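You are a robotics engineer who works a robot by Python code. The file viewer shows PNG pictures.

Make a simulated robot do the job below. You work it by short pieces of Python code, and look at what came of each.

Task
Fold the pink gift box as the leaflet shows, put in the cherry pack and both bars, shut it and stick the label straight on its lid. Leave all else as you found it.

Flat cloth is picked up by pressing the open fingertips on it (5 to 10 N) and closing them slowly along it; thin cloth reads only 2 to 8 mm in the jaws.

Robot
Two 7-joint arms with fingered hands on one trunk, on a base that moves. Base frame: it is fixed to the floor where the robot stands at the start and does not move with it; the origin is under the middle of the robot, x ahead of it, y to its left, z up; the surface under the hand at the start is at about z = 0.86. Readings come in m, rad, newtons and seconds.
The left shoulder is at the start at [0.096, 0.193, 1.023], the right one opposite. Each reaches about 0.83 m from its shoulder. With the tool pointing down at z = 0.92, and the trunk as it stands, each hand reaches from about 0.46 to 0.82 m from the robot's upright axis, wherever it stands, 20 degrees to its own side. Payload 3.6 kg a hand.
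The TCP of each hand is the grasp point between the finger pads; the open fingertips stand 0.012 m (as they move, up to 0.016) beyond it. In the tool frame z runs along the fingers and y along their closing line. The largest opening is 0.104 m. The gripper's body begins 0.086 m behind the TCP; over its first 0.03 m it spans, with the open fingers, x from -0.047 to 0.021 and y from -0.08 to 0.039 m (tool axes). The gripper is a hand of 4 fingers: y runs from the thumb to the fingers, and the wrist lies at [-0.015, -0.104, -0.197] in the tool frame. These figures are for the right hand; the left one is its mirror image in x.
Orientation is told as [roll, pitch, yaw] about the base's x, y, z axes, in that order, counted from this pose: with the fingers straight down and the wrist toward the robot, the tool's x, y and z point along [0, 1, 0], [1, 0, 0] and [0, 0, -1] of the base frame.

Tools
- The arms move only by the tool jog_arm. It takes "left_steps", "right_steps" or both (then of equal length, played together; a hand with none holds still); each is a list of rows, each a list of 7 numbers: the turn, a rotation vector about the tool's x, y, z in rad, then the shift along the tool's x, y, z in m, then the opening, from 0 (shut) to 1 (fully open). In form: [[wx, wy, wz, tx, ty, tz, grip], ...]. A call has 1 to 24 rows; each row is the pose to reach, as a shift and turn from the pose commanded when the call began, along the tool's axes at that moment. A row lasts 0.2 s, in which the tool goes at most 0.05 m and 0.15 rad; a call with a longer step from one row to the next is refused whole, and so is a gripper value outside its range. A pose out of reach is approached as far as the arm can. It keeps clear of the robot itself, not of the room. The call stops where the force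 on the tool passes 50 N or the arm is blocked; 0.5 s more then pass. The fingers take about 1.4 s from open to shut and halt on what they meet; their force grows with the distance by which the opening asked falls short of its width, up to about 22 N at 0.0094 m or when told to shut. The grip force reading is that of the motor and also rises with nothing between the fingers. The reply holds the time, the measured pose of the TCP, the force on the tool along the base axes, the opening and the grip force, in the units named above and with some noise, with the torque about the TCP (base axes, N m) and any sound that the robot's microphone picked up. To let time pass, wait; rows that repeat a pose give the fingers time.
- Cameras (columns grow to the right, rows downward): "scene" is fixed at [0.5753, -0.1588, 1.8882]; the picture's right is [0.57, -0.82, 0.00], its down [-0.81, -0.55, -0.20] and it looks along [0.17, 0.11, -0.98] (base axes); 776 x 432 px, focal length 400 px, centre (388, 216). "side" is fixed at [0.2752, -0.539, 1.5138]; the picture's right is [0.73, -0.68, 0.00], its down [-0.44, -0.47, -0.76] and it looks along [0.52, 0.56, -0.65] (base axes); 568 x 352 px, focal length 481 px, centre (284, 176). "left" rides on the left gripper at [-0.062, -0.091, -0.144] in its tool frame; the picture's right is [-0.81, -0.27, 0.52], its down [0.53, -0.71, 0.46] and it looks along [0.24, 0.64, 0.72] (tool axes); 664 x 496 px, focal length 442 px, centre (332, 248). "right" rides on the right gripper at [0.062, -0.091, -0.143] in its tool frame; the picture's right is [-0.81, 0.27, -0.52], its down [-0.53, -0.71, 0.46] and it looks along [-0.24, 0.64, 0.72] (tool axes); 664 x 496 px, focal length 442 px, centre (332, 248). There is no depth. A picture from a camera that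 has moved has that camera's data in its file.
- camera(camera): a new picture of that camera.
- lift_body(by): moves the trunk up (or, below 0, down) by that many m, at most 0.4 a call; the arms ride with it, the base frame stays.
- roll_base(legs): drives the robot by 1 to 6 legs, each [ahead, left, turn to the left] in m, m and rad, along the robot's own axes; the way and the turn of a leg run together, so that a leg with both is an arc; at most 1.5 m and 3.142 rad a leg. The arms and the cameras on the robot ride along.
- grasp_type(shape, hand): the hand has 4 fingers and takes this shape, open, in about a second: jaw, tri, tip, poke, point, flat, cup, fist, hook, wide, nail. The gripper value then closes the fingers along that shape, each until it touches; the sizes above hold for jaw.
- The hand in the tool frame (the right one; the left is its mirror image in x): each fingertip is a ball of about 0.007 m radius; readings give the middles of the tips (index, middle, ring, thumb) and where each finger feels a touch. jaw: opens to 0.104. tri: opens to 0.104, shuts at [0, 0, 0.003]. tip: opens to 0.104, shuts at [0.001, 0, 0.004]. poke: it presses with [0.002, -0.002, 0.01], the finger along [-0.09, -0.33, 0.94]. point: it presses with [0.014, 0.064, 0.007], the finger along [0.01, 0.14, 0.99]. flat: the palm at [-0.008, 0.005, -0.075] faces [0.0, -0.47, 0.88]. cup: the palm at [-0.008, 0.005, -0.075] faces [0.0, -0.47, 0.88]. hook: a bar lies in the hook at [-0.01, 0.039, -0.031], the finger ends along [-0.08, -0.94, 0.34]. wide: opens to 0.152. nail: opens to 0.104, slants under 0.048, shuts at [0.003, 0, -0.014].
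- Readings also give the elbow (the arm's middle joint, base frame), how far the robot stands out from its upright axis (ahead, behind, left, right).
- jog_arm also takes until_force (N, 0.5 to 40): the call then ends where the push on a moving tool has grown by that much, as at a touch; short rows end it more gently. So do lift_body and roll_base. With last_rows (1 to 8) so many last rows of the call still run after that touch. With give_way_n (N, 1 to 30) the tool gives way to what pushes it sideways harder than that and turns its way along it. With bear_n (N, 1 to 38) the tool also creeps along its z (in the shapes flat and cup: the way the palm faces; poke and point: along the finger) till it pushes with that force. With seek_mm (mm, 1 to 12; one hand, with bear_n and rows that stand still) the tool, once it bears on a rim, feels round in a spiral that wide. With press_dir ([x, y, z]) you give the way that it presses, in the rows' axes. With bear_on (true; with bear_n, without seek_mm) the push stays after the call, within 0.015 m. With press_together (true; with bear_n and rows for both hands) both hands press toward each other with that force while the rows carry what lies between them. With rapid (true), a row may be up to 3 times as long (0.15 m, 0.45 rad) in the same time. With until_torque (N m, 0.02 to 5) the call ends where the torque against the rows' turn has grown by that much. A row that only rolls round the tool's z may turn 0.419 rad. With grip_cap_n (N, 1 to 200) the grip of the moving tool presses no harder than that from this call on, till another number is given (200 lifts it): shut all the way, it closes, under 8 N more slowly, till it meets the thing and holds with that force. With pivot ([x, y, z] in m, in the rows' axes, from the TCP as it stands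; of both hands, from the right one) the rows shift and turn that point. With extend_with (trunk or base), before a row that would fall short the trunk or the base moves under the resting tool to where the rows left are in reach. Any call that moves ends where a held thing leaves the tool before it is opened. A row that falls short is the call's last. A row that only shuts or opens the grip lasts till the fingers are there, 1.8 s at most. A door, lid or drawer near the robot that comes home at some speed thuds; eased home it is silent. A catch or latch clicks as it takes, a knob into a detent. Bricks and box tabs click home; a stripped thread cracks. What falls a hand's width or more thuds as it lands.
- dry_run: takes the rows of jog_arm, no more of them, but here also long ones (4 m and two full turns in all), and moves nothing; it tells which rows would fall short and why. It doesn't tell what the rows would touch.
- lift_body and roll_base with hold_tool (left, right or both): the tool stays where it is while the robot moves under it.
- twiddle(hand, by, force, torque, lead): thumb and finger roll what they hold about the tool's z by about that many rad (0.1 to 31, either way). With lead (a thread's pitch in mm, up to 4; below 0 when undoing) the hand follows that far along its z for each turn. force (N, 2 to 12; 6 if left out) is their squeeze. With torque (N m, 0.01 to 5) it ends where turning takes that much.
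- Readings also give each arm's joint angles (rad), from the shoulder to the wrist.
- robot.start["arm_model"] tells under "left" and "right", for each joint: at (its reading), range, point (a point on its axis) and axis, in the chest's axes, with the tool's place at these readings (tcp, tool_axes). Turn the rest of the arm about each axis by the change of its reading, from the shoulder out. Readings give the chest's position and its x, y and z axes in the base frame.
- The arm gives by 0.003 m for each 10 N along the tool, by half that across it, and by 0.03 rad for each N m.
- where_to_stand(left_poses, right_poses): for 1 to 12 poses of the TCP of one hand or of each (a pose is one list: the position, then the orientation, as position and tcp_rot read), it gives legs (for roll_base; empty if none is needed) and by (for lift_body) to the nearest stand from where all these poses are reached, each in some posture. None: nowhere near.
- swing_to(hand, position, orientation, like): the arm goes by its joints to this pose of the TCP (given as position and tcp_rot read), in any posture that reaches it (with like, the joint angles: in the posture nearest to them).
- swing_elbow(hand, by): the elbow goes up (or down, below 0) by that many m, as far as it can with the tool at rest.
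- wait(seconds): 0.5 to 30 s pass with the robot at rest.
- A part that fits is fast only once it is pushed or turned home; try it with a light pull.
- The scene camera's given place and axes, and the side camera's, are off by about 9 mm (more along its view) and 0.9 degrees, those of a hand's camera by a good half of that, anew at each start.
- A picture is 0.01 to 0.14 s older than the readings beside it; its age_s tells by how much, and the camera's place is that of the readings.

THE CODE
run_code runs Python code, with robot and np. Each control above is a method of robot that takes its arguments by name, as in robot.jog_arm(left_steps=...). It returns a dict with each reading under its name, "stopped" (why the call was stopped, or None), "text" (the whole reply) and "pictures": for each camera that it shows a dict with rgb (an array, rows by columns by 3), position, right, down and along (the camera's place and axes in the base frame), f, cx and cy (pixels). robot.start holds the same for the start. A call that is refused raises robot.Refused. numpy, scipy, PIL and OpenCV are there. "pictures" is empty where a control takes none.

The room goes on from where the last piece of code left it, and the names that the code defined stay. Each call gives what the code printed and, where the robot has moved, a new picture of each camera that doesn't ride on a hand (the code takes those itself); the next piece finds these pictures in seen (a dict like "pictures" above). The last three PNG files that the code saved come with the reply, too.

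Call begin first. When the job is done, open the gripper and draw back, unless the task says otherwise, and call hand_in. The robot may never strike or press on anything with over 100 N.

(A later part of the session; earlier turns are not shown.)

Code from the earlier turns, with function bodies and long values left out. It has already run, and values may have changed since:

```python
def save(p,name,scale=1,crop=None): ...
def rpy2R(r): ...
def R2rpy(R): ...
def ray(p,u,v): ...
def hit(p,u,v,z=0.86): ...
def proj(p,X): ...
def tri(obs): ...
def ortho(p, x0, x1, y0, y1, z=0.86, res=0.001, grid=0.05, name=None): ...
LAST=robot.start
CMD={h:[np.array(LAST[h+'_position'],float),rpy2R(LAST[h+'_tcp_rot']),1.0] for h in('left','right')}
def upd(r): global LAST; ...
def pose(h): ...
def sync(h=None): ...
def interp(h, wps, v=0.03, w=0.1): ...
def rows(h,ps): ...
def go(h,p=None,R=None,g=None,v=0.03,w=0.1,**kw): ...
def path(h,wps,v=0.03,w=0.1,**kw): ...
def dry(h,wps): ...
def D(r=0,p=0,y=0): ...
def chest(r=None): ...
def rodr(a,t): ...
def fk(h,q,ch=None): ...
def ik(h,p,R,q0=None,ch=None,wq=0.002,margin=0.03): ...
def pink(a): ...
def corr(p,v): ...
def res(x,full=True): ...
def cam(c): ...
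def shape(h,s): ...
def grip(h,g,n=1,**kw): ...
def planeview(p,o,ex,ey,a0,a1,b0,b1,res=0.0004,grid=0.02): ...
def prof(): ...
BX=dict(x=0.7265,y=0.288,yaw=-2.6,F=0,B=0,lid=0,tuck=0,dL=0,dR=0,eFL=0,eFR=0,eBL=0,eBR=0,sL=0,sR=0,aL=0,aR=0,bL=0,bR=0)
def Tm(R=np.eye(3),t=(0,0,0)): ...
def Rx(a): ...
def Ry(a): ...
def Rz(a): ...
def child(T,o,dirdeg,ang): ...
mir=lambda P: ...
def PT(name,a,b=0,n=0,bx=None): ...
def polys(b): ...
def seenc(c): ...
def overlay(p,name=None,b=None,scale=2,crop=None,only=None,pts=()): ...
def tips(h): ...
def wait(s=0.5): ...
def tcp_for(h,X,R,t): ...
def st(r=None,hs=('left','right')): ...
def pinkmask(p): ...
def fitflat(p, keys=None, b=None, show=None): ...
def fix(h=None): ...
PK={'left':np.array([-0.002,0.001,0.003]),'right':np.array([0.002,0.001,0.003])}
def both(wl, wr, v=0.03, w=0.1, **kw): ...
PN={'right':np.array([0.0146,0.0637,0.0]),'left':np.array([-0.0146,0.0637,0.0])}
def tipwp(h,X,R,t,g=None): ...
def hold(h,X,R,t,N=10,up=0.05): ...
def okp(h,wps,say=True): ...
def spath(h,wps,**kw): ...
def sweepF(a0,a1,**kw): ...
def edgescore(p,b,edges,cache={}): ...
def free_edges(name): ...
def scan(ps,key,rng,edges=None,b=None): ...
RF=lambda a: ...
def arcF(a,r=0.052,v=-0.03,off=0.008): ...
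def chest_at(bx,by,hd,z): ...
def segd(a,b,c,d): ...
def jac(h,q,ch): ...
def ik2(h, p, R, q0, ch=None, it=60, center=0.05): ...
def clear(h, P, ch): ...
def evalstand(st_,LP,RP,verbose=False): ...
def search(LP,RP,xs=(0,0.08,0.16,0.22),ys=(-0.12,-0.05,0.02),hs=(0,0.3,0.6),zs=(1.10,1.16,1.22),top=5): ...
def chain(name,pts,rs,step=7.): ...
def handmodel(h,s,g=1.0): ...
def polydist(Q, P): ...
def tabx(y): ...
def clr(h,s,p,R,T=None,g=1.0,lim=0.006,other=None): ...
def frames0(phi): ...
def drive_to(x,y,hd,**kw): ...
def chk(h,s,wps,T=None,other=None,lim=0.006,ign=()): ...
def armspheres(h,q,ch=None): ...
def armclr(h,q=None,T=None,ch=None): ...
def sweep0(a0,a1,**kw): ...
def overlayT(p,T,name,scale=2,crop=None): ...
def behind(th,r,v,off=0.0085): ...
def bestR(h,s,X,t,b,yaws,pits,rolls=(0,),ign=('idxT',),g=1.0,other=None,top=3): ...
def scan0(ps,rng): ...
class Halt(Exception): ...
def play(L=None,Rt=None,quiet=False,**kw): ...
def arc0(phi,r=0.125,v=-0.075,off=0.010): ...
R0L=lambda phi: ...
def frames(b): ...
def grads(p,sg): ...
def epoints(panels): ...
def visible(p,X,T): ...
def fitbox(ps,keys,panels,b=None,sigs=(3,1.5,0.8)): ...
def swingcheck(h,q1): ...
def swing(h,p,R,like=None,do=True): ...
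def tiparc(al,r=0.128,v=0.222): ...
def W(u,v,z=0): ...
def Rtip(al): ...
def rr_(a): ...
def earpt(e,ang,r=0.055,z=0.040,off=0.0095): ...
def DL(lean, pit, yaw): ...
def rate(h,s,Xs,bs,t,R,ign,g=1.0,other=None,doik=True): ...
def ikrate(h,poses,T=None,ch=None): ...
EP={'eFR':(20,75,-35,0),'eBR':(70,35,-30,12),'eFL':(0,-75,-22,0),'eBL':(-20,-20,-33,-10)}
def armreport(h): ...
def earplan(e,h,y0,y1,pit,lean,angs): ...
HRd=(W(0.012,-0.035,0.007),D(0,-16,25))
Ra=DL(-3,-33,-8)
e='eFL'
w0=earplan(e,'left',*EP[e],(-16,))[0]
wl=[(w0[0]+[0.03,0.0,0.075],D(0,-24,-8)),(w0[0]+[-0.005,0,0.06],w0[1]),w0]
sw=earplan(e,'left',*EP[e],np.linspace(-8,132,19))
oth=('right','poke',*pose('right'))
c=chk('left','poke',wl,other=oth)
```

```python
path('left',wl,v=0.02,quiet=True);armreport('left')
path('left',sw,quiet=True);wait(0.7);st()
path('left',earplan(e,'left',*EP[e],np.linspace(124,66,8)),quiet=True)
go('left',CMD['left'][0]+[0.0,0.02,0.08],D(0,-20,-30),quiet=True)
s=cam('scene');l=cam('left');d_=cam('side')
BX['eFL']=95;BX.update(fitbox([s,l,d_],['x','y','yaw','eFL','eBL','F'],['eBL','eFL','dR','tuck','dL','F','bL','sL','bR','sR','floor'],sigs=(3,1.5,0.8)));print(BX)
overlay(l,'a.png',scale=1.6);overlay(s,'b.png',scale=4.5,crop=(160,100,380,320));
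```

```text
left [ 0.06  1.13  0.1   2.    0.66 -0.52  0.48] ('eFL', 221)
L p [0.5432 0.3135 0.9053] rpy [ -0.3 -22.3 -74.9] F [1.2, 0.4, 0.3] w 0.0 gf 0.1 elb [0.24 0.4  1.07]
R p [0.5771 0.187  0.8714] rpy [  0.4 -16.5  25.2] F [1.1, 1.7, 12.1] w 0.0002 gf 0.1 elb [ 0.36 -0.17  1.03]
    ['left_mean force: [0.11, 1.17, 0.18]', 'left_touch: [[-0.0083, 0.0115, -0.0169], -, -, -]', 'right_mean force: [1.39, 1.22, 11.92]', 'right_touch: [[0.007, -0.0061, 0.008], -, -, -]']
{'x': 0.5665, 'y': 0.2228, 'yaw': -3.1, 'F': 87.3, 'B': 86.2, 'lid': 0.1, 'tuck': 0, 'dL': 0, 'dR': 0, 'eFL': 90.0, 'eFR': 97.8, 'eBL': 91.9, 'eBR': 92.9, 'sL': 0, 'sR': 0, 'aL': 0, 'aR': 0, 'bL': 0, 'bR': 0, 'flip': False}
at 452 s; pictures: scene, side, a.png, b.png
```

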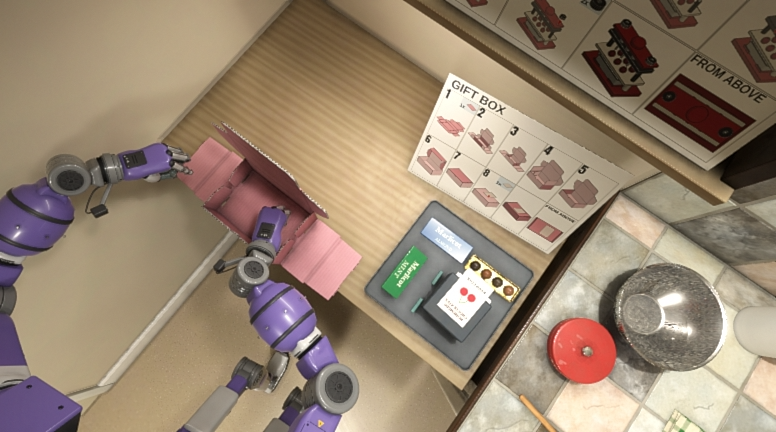

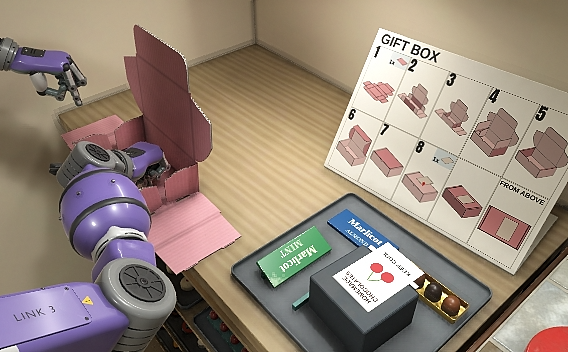

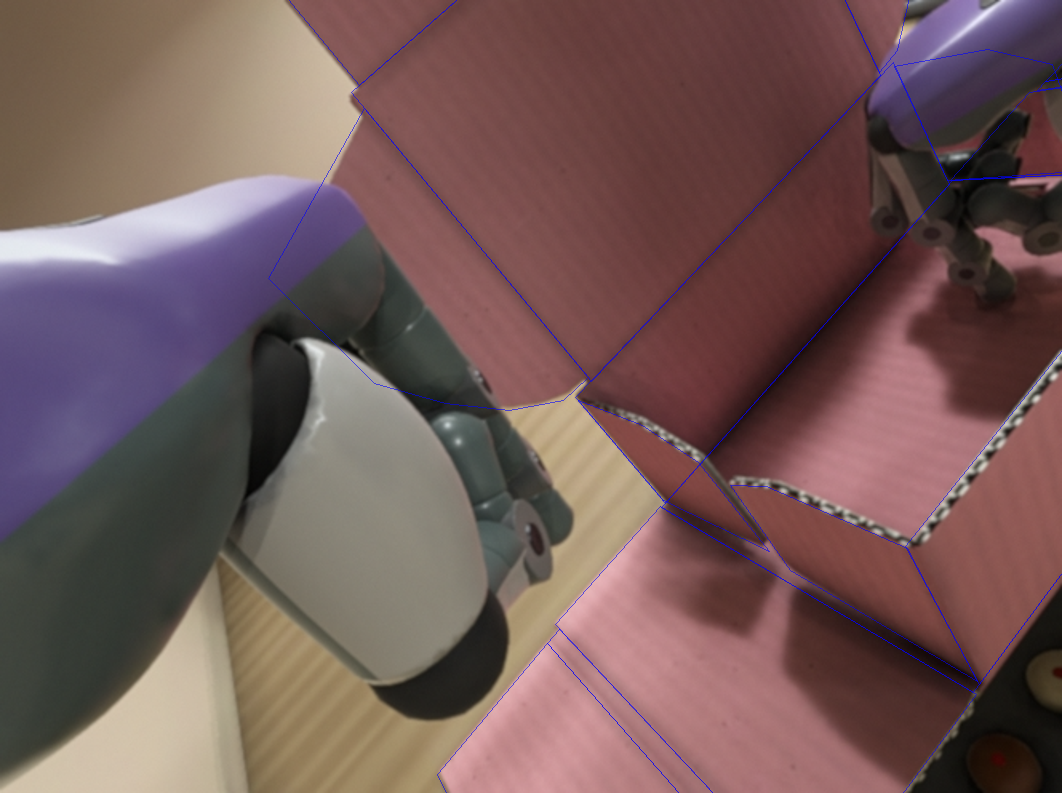

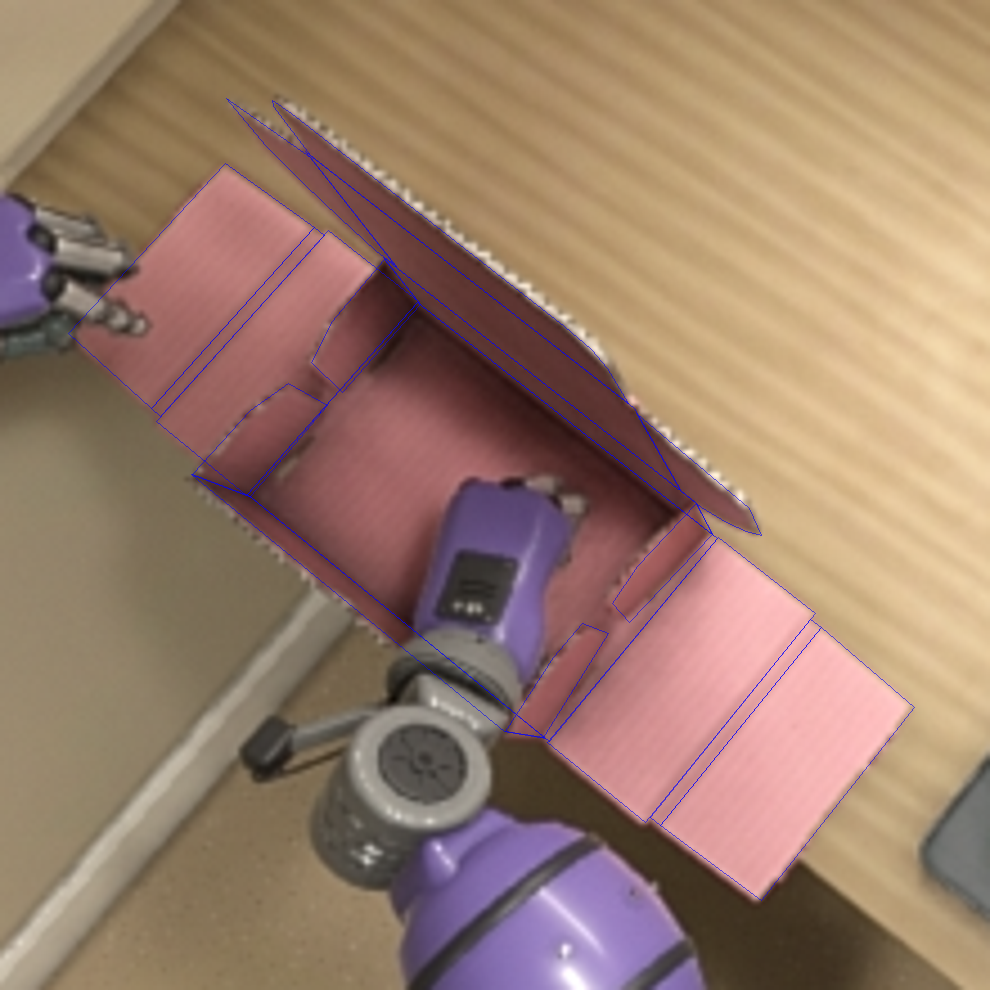

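```python
def sidept(n,ang,r=0.058,u=-0.056,off=0.010): return PT('s'+n,r,-u if n=='L' else u,-off,dict(BX,**{'s'+n:ang}))
def sideplan(n,angs,yaw,p0=-57,p1=-45):
    h='left' if n=='L' else 'right'
    return [tipwp(h,sidept(n,a),D(0,np.interp(a,[10,80],[p0,p1]),yaw),PN[h]) for a in angs]
go('left',[0.52,0.40,1.03],D(0,-30,-15),quiet=True);shape('left','point')
go('right',CMD['right'][0]+[0,0,0.02],quiet=True);fix('right')
hold('right',W(0.010,0.015,0.007),D(0,-16,25),PK['right'],N=28,up=0.014)
oth=('right','poke',*pose('right'))
w0=sideplan('L',(-18,),-14)[0]
wl=[(w0[0]+[-0.045,0.0,0.07],D(0,-50,-14)),(w0[0]+[-0.045,0,0.0],w0[1]),w0]
print(chk('left','point',wl,other=oth))
for a in(0,15,30,60,90): print(a,{k:v for k,v in clr('left','point',*sideplan('L',(a,),-14)[0][:2],dict(BX,sL=a),other=oth,lim=0.02).items() if v<5 or 'WALL' in k or 'other' in k})
print(okp('left',wl+sideplan('L',(0,30,60,92),-14)))
```

```text
R p [0.5774 0.235  0.8728] rpy [  0.1 -16.6  24.7] F [-1.6, -2.9, 11.6] w 0.0002 gf 0.0 elb [ 0.37 -0.12  1.06]
    ['right_touch: [[0.005, 0.0027, 0.0097], -, -, -]']
{}
0 {'sL:idx': -6, 'sL:idxT': -4, 'aL:idx': 2, 'aL:idxT': 4}
15 {'sL:idx': -5, 'sL:idxT': -3, 'aL:idx': 0, 'aL:idxT': 4}
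30 {'sL:idx': -4, 'sL:idxT': -2, 'aL:idx': 0, 'aL:idxT': 3}
60 {'sL:idx': 0, 'sL:idxT': 0, 'aL:idx': 1, 'aL:idxT': 4}
90 {'sL:idxT': 2}
DRY left hand would fall short: row 1, 2, 3, 4, 5, 6, 7 (row 1: joint 5 at its end (1 is at the shoulder); short by 0.168 m and 0.297 rad; another posture of the arm reaches the last pose; with extend_with the robot looks for a place from which the rows are in reach)
False
at 460 s; pictures: scene, side
```

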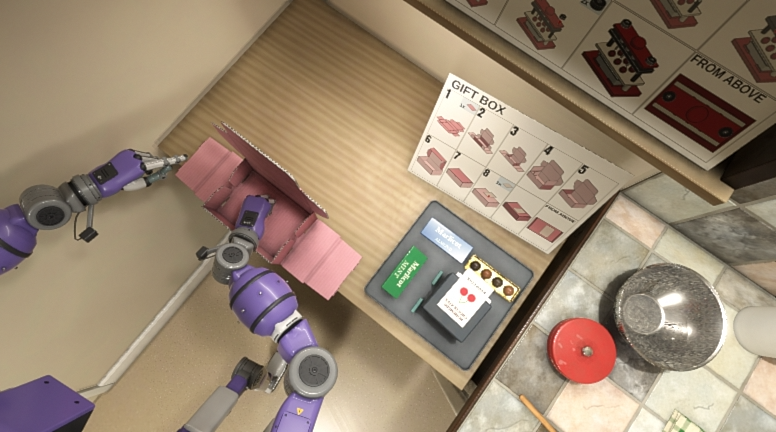

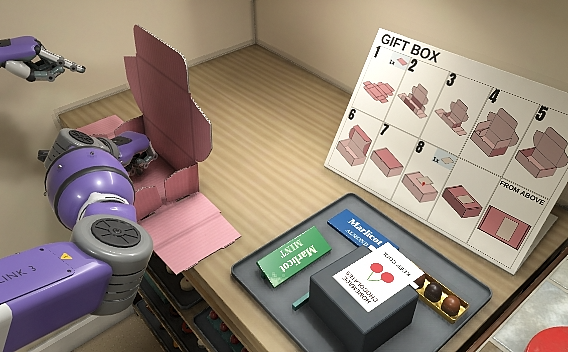

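```python
armreport('left')
upd(robot.swing_elbow(hand='left',by=-0.15));fix('left');armreport('left');print(LAST['left_elbow'])
for yaw in(-14,-22):
  for p0 in(-57,-48):
    w0=sideplan('L',(-20,),yaw,p0,-42)[0]
    wl=[(w0[0]+[-0.045,0.0,0.07],D(0,p0+7,yaw)),(w0[0]+[-0.045,0,0.0],w0[1]),w0]
    print(yaw,p0,okp('left',wl+sideplan('L',(0,30,60,92),yaw,p0,-42)),chk('left','point',wl,other=oth,lim=0.02))
```

```text
left [ 0.6   1.58 -0.41  1.85  1.93 -0.21 -0.44] ('F', 276)
left [ 0.6   1.58 -0.41  1.85  1.93 -0.21 -0.44] ('F', 276)
[0.0622, 0.4908, 1.2105]
DRY left hand would fall short: row 1, 2, 3, 4, 5, 6, 7 (row 1: joint 5 at its end (1 is at the shoulder); short by 0.17 m and 0.297 rad; another posture of the arm reaches the last pose; with extend_with the robot looks for a place from which the rows are in reach)
-14 -57 False {'sL:idxT': 14, 'sL:idx': 12, 'aL:idx': 18, 'table:idxT': 13}
DRY left hand would fall short: row 1, 2, 3, 4, 5, 6, 7 (row 1: joint 5 at its end (1 is at the shoulder); short by 0.157 m and 0.157 rad; another posture of the arm reaches the last pose; with extend_with the robot looks for a place from which the rows are in reach)
-14 -48 False {'sL:idxT': 14, 'sL:idx': 7, 'aL:idx': 14, 'bL:idx': 20, 'table:idxT': 13}
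DRY left hand would fall short: row 1, 2, 3, 4, 5, 6, 7 (row 1: joint 5 at its end (1 is at the shoulder); short by 0.17 m and 0.332 rad; another posture of the arm reaches the last pose; with extend_with the robot looks for a place from which the rows are in reach)
-22 -57 False {'sL:idxT': 14, 'WALL:wrist': 18, 'sL:idx': 11, 'aL:idx': 15, 'bL:idx': 20, 'table:idxT': 13}
DRY left hand would fall short: row 1, 2, 3, 4, 5, 6, 7 (row 1: joint 3, 5 at its end (1 is at the shoulder); short by 0.144 m and 0.175 rad; another posture of the arm reaches the last pose; with extend_with the robot looks for a place from which the rows are in reach)
-22 -48 False {'sL:idxT': 14, 'WALL:wrist': 17, 'sL:idx': 7, 'aL:idx': 12, 'bL:idx': 16, 'table:idxT': 13}
at 461 s; pictures: scene, side
```

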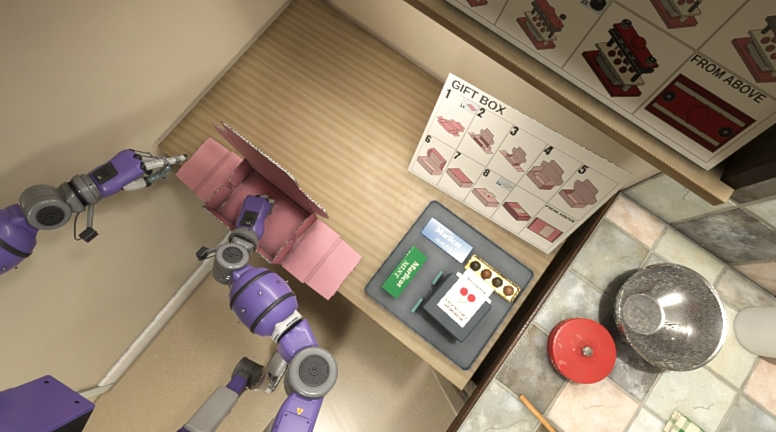

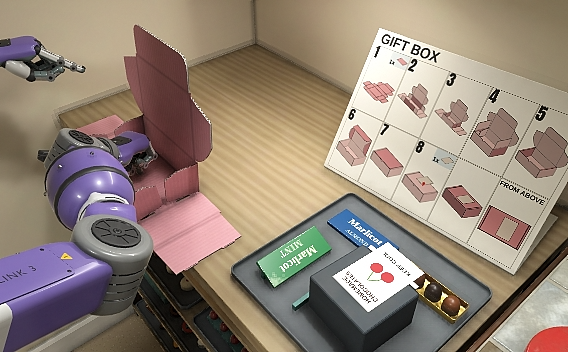

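```python
w0=sideplan('L',(-20,),-14,-55,-42)[0]
pre=w0[0]+[-0.06,0.0,0.09];Rpre=D(0,-45,-14)
for like in ([0.2,0.5,0.2,1.9,1.2,-0.5,-0.5],[0.3,0.3,0.3,1.9,1.5,-0.6,-1.0]):
    swing('left',pre,Rpre,like,do=False)
q,e_,mg,P=ik2('left',pre,Rpre,[0.2,0.5,0.2,1.9,1.2,-0.5,-0.5])
for wp in [(w0[0]+[-0.045,0,0.0],w0[1]),w0]+sideplan('L',(0,30,60,92),-14,-55,-42):
    q,e_,mg,P=ik2('left',wp[0],wp[1],q,center=0);print(q.round(2),round(mg,2))
```

```text
q [ 0.09  0.44  0.57  1.68  1.88 -0.83 -1.38] err 0.000 mg 0.83 elbow [-0.01  0.32  0.95] tcp box [0.43 0.36 0.87] [0.54 0.42 1.03]
q [ 0.13  0.39  0.62  1.68  1.81 -0.89 -1.35] err 0.000 mg 0.79 elbow [-0.    0.3   0.94] tcp box [0.43 0.36 0.87] [0.54 0.42 1.03]
[ 0.33  0.31  0.6   1.14  2.09 -1.1  -1.94] 0.71
[ 0.46  0.33  0.55  1.02  2.06 -1.07 -1.96] 0.67
[ 0.44  0.34  0.55  1.1   2.06 -1.04 -1.89] 0.74
[ 0.34  0.38  0.51  1.33  1.98 -0.91 -1.68] 0.78
[ 0.23  0.46  0.44  1.58  1.85 -0.75 -1.39] 0.86
[ 0.14  0.53  0.37  1.77  1.69 -0.62 -1.14] 0.75
at 461 s; pictures: none, as the robot has not moved
```

```python
p,R=np.array([0.50,0.40,1.01]),D(0,-32,-14)
q,e_,mg,P=ik2('left',p,R,[0.2,0.5,0.2,1.9,1.2,-0.5,-0.5]);q0=np.array(LAST['left_joint angles'])
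print([clr('left','point',*fk('left',q0+(q-q0)*t)[:2],other=oth,lim=0.02) for t in np.linspace(0,1,7)])
swing('left',p,R,[0.2,0.5,0.2,1.9,1.2,-0.5,-0.5])
wl=[(pre,Rpre),(w0[0]+[-0.045,0,0.0],w0[1]),w0]
print(okp('left',wl+sideplan('L',(0,30,60,92),-14,-55,-42)),chk('left','point',wl,other=oth,lim=0.01))
```

```text
[{}, {}, {}, {}, {}, {}, {}]
q [ 0.3   0.88  0.39  1.93  1.34 -0.83 -0.38] err 0.000 mg 0.58 elbow [0.05 0.42 1.02] tcp box [0.5  0.35 1.01] [0.53 0.4  1.03]
L p [0.5005 0.3998 1.0103] rpy [ -0.1 -32.1 -13.9] F [0.7, -0.6, -0.3] w 0.0 gf 0.1 elb [0.05 0.42 1.02]
    ['left_mean force: [0.23, -0.33, 0.28]', 'right_mean force: [-0.5, -2.31, 13.43]', 'right_touch: [[0.0046, 0.0032, 0.011], -, -, -]']
None [0.297, 0.887, 0.382, 1.93, 1.353, -0.813, -0.379]
True {}
at 464 s; pictures: scene, side
```

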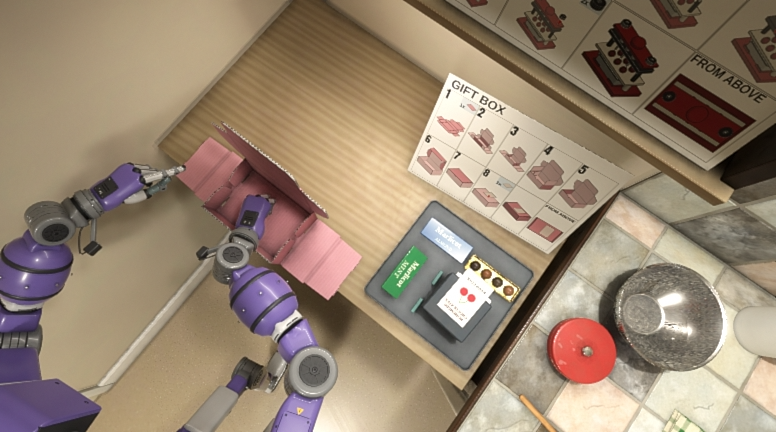

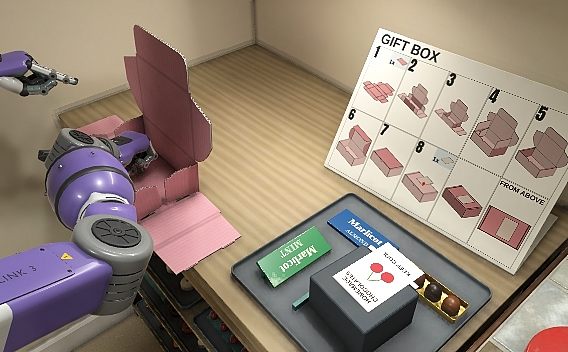

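```python
path('left',wl,v=0.02,quiet=True);armreport('left')
path('left',sideplan('L',np.linspace(-14,70,15),-14,-55,-42),quiet=True);wait(0.7);st();l1=cam('left');s1=cam('scene')
path('left',sideplan('L',np.linspace(74,92,6),-14,-55,-42),quiet=True);wait(1.5);st()
l=cam('left');s=cam('scene');r=cam('right')
overlay(l1,'a.png',dict(BX,sL=70),scale=1.4);overlay(l,'b.png',dict(BX,sL=90),scale=1.4);overlay(s,'c.png',dict(BX,sL=90),scale=4.5,crop=(160,100,380,320));
```

```text
left [ 0.48  0.31  0.59  1.01  2.01 -1.09 -1.95] ('sL', 213)
L p [0.4772 0.3982 0.8691] rpy [ -0.2 -44.  -13.6] F [0.2, 1.7, -0.7] w 0.0002 gf 0.1 elb [0.02 0.32 0.95]
R p [0.5753 0.2352 0.8713] rpy [  0.4 -16.4  24.9] F [-5.5, -1.7, 12.6] w 0.0002 gf 0.0 elb [ 0.37 -0.12  1.06]
    ['left_mean force: [0.2, 1.1, -1.2]', 'left_touch: [[-0.0212, 0.0628, -0.0201], -, -, -]', 'right_mean force: [-4.96, -2.42, 13.04]', 'right_touch: [[0.0047, 0.0002, 0.0094], -, -, -]']
L p [0.4757 0.3775 0.8763] rpy [  0.2 -41.9 -14.1] F [-0.8, 1.2, -0.4] w 0.0962 gf 0.0 elb [0.01 0.32 0.95]
R p [0.579  0.2373 0.8732] rpy [  0.3 -16.8  24.7] F [3.3, 1.1, 12.7] w 0.0002 gf 0.1 elb [ 0.37 -0.12  1.06]
    ['left_mean force: [-0.27, 1.21, 0.04]', 'left_touch: [[-0.019, 0.0646, 0.0005], -, -, -]', 'right_mean force: [-0.05, -0.35, 12.98]', 'right_touch: [[0.0039, 0.0052, 0.0114], -, -, -]']
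at 475 s; pictures: scene, side, a.png, b.png, c.png
```

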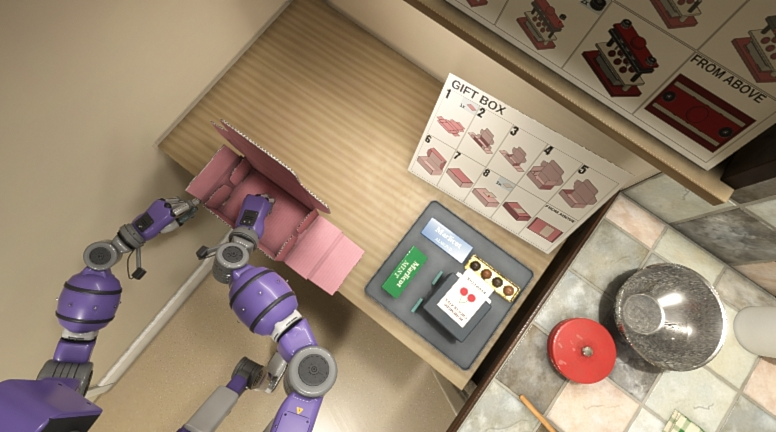

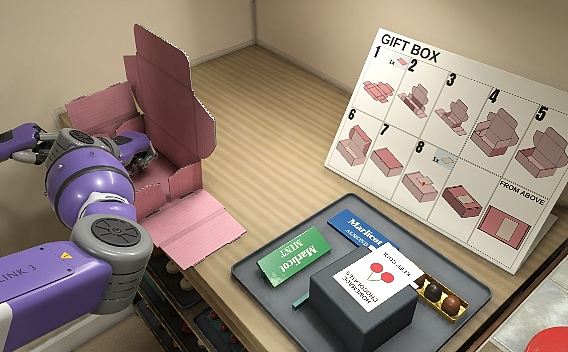

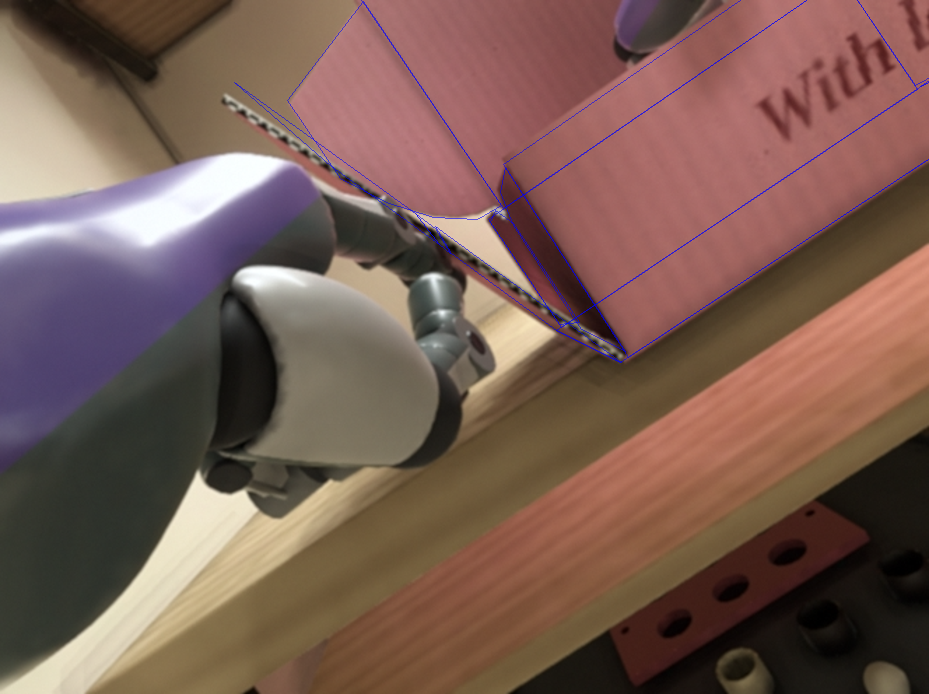

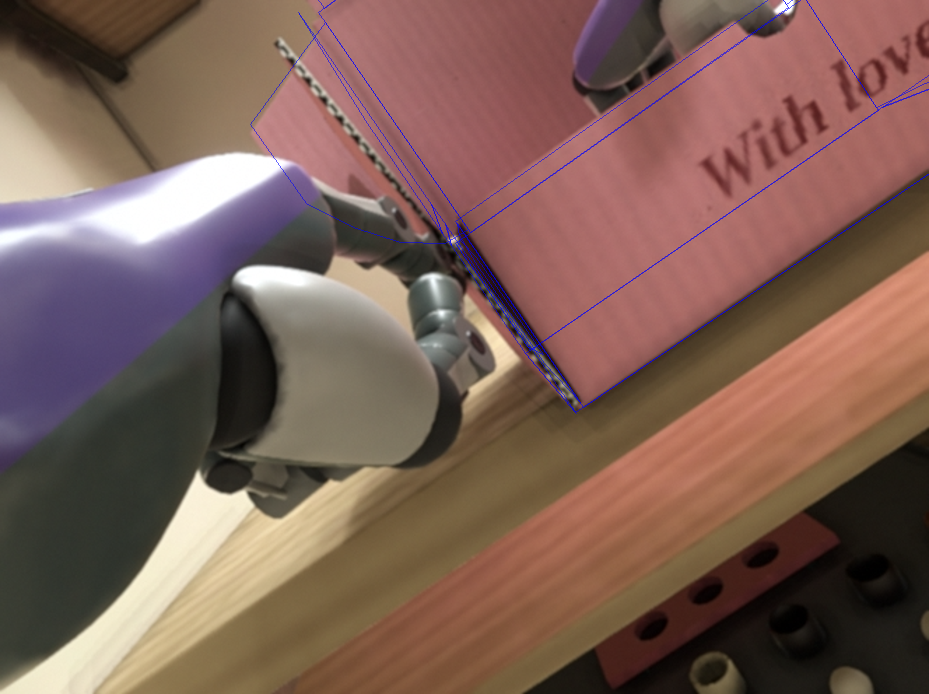

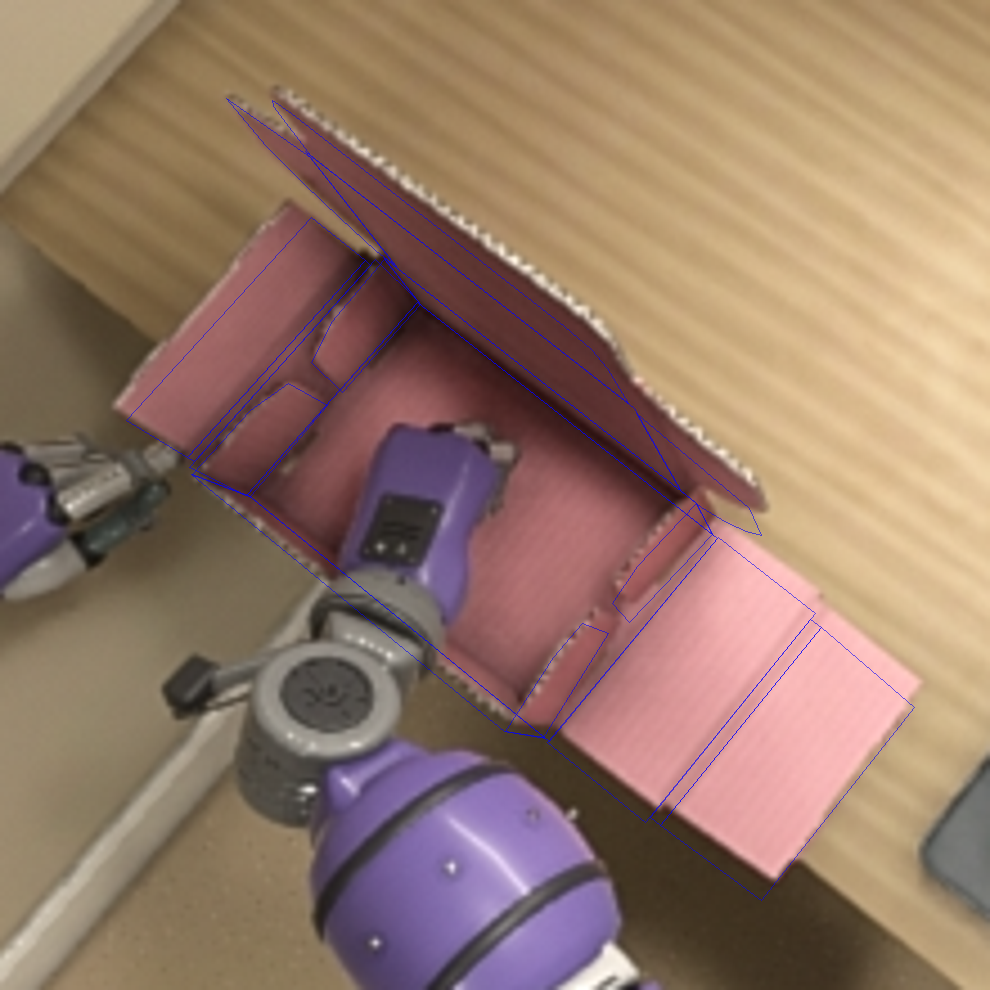

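```python
path('left',sideplan('L',(95,),-14,-55,-42),v=0.003,quiet=True);wait(1.0);st(hs=['left'])
path('left',sideplan('L',np.linspace(88,45,7),-14,-55,-42),quiet=True)
go('left',CMD['left'][0]+[-0.045,0,0.0],quiet=True)
s=cam('scene');l=cam('left');d_=cam('side')
BX.update(sL=60,yaw=-1.8,x=0.570);BX.update(fitbox([s,l,d_],['x','y','yaw','sL','aL','B','F'],['dR','tuck','dL','F','bL','sL','bR','sR','floor'],sigs=(4,2,0.8)));print(BX)
overlay(l,'a.png',scale=1.4);overlay(s,'c.png',scale=4.5,crop=(160,100,380,320));
```

```text
L p [0.4738 0.3732 0.8764] rpy [  0.3 -41.9 -14.2] F [1.1, 0.3, 0.2] w 0.0 gf 0.1 elb [0.01 0.32 0.95]
    ['left_mean force: [-0.25, 0.83, -0.35]', 'left_touch: [[-0.0194, 0.0679, 0.0042], -, -, -]', 'right_mean force: [1.03, 0.84, 12.45]', 'right_touch: [[0.0074, -0.0087, 0.0077], -, -, -]']
{'x': 0.561, 'y': 0.2198, 'yaw': 3.4, 'F': 85.7, 'B': 86.5, 'lid': 0.1, 'tuck': 0, 'dL': 0, 'dR': 0, 'eFL': 90.0, 'eFR': 97.8, 'eBL': 91.9, 'eBR': 92.9, 'sL': 57.7, 'sR': 0, 'aL': 1.2, 'aR': 0, 'bL': 0, 'bR': 0, 'flip': False}
at 480 s; pictures: scene, side, a.png, c.png
```

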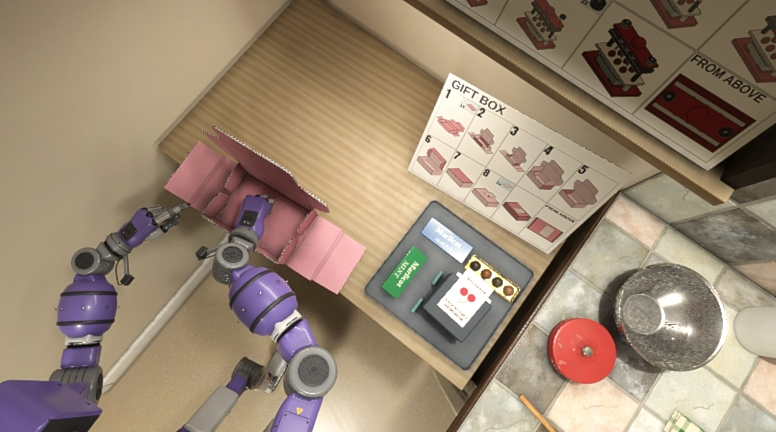

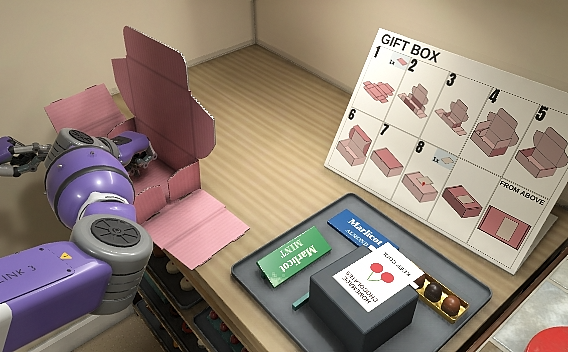

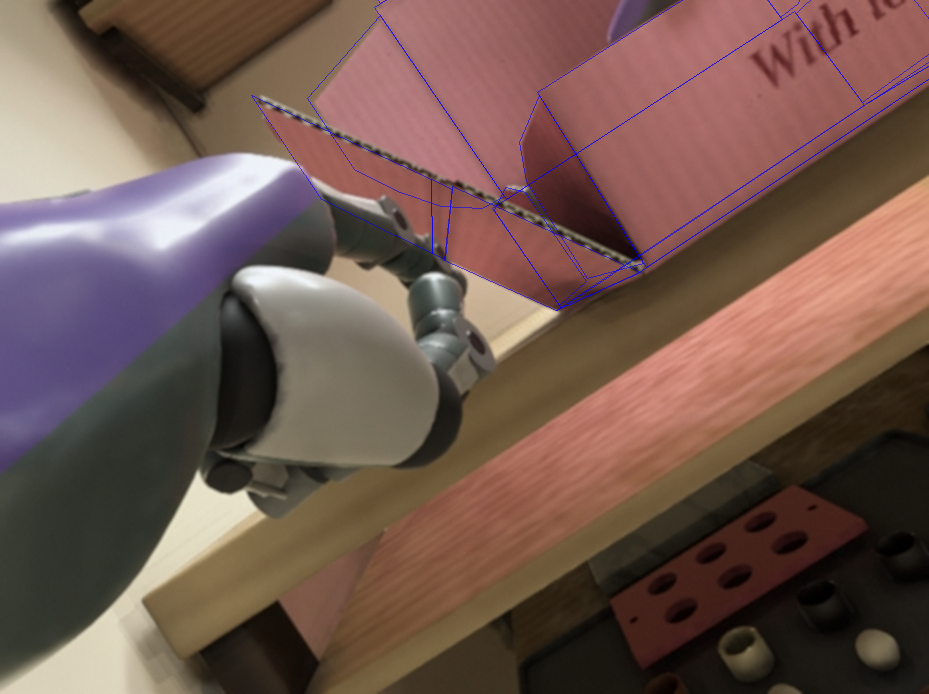

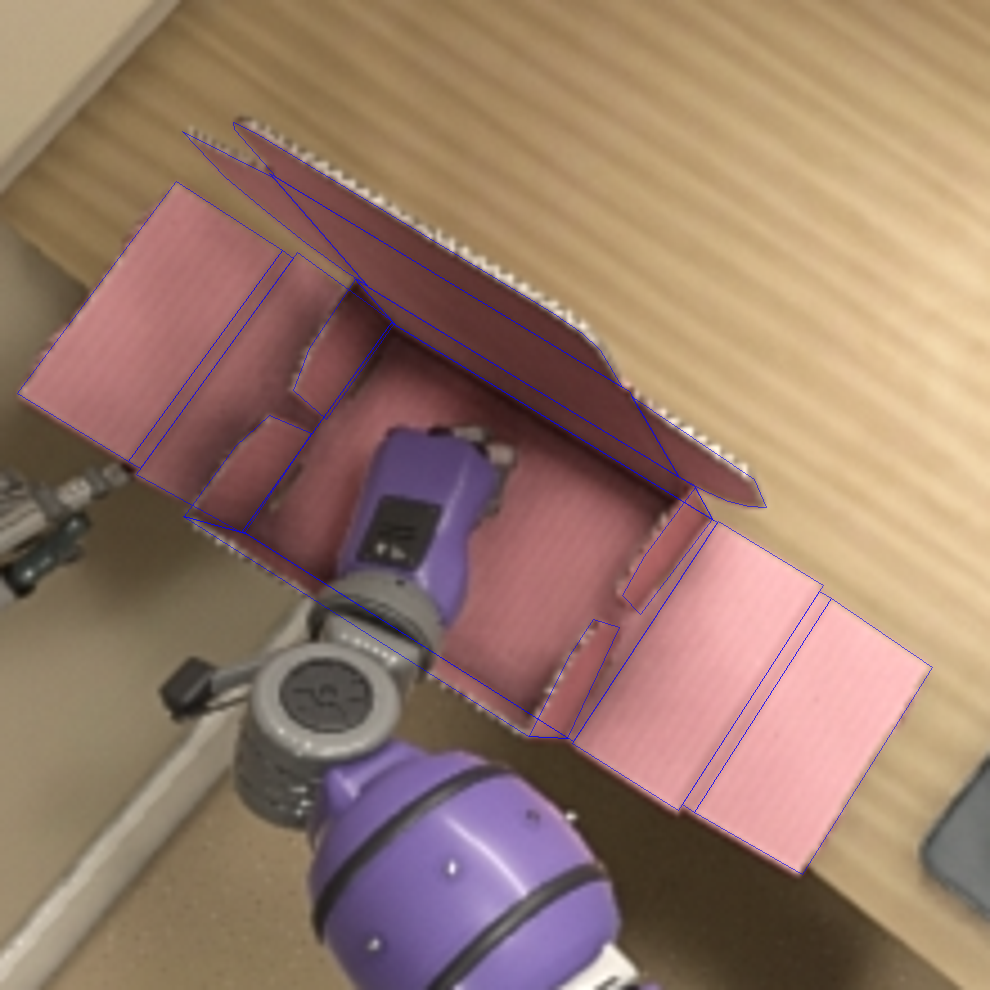

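```python
go('right',CMD['right'][0]+[0,0,0.02],quiet=True);fix('right')
wr=[(CMD['right'][0]+[0,0,0.08],None),([0.55,0.02,1.0],D(0,-25,20))]
print(chk('right','poke',wr));spath('right',wr,quiet=True);shape('right','point')
wl=[(CMD['left'][0]+[-0.02,0,0.06],D(0,-42,-14)),([0.45,0.38,1.01],D(0,-28,-14))]
print(chk('left','point',wl));spath('left',wl,quiet=True);shape('left','poke');armreport('left')
Hd=(W(0.016,-0.03,0.007),D(0,-17,-15))
wl=[([0.50,0.27,1.0],Hd[1]),tipwp('left',Hd[0]+[0,0,0.11],Hd[1],PK['left']),tipwp('left',Hd[0],Hd[1],PK['left'])]
print(chk('left','poke',wl,ign=('idxT',),other=('right','point',*pose('right'))))
spath('left',wl[:1],quiet=True);hold('left',*Hd,PK['left'],N=28,up=0.11)
def sidept(n,ang,r=0.058,u=-0.060,off=0.010): return PT('s'+n,r,-u if n=='L' else u,-off,dict(BX,**{'s'+n:ang}))
oth=('left','poke',*pose('left'))
w0=sideplan('R',(-20,),18,-57,-42)[0]
wr=[(w0[0]+[-0.02,0.0,0.14],D(0,-40,18)),(w0[0]+[-0.055,0.0,0.07],D(0,-50,18)),(w0[0]+[-0.045,0,0.0],w0[1]),w0]
print(chk('right','point',wr,other=oth))
for a in(0,30,60,90): print(a,{k:v for k,v in clr('right','point',*sideplan('R',(a,),18,-57,-42)[0][:2],dict(BX,sR=a),other=oth,lim=0.02).items() if v<5 or 'other' in k})
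armreport('right');print(okp('right',wr+sideplan('R',(0,30,60,92),18,-57,-42)))
```

```text
{}
{}
left [ 0.03  0.94  0.56  2.13  1.32 -0.82 -0.24] ('bL', 233)
{}
L p [0.5782 0.1929 0.8725] rpy [  0.1 -17.6 -15. ] F [-1.2, 0.6, 13.4] w 0.0 gf 0.1 elb [0.17 0.36 0.98]
    ['left_touch: [[-0.0051, 0.0027, 0.011], -, -, -]']
{'table:idxT': 6}
0 {'sR:idx': -6, 'sR:idxT': -4, 'aR:idx': 2, 'aR:idxT': 4}
30 {'sR:idx': -3, 'sR:idxT': -2, 'aR:idx': 0, 'aR:idxT': 3}
60 {'sR:idx': 1, 'sR:idxT': 1, 'aR:idx': 2, 'aR:idxT': 4}
90 {'sR:idxT': 2}
right [ 1.57  0.64 -1.41  2.19  0.21 -1.36  1.32] ('disp', 195)
True
at 496 s; pictures: scene, side
```

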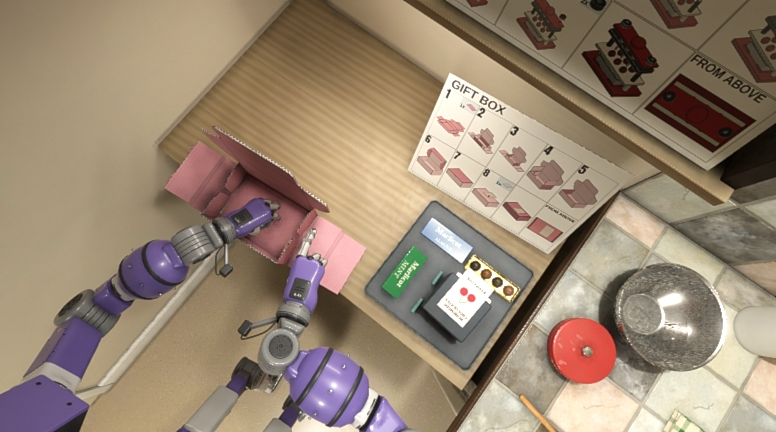

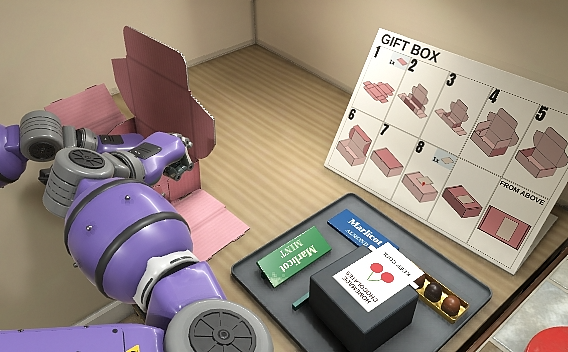

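```python
def sideplanR(angs): return [tipwp('right',sidept('R',a,u=np.interp(a,[20,60],[-0.060,-0.03])),D(0,np.interp(a,[10,70],[-57,-48]),np.interp(a,[15,60],[18,36])),PN['right']) for a in angs]
for a in(20,40,60,90): print(a,{k:v for k,v in clr('right','point',*sideplanR((a,))[0][:2],dict(BX,sR=a),other=oth,lim=0.02).items() if v<5 or 'other' in k})
if okp('right',wr+sideplanR((0,20,40,60,92,45))):
    path('right',wr,v=0.02,quiet=True);armreport('right')
    path('right',sideplanR(np.linspace(-14,80,17)),quiet=True);wait(0.5);st()
    s=cam('scene');r=cam('right');d_=cam('side')
    BX.update(sR=80);BX.update(fitbox([s,r,d_],['x','y','yaw','sR','B'],['dR','tuck','dL','F','bL','sL','bR','sR','floor'],sigs=(4,2,0.8)));print(BX)
    overlay(r,'a.png',scale=1.4);overlay(s,'c.png',scale=4.5,crop=(160,100,380,320));
```

```text
20 {'sR:idx': -4, 'sR:idxT': -2, 'aR:idx': 0, 'aR:idxT': 3}
40 {'sR:idx': 0, 'sR:idxT': 0, 'aR:idx': 0, 'aR:idxT': 3, 'bR:idx': 1}
60 {'sR:idxT': 2}
90 {'sR:idxT': 2}
right [ 1.01  0.43 -1.85  1.52 -1.2  -1.41  2.14] ('bR', 183)
L p [0.5788 0.195  0.8718] rpy [  0.2 -17.6 -15. ] F [1.6, 3.6, 13.6] w 0.0 gf 0.0 elb [0.17 0.36 0.98]
R p [0.514  0.0445 0.8703] rpy [  0.3 -48.2  35.8] F [-0.5, -2.3, -0.3] w 0.096 gf 0.1 elb [ 0.33 -0.35  1.05]
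    ['left_mean force: [2.14, 2.0, 13.08]', 'left_touch: [[-0.008, -0.004, 0.0068], -, -, -]', 'right_mean force: [0.02, -1.55, 0.0]', 'right_touch: [[0.018, 0.0669, 0.0051], -, -, -]']
{'x': 0.5494, 'y': 0.2176, 'yaw': 10.6, 'F': 85.7, 'B': 86.1, 'lid': 0.1, 'tuck': 0, 'dL': 0, 'dR': 0, 'eFL': 90.0, 'eFR': 97.8, 'eBL': 91.9, 'eBR': 92.9, 'sL': 57.7, 'sR': 78.9, 'aL': 1.2, 'aR': 0, 'bL': 0, 'bR': 0, 'flip': False}
at 505 s; pictures: scene, side, a.png, c.png
```

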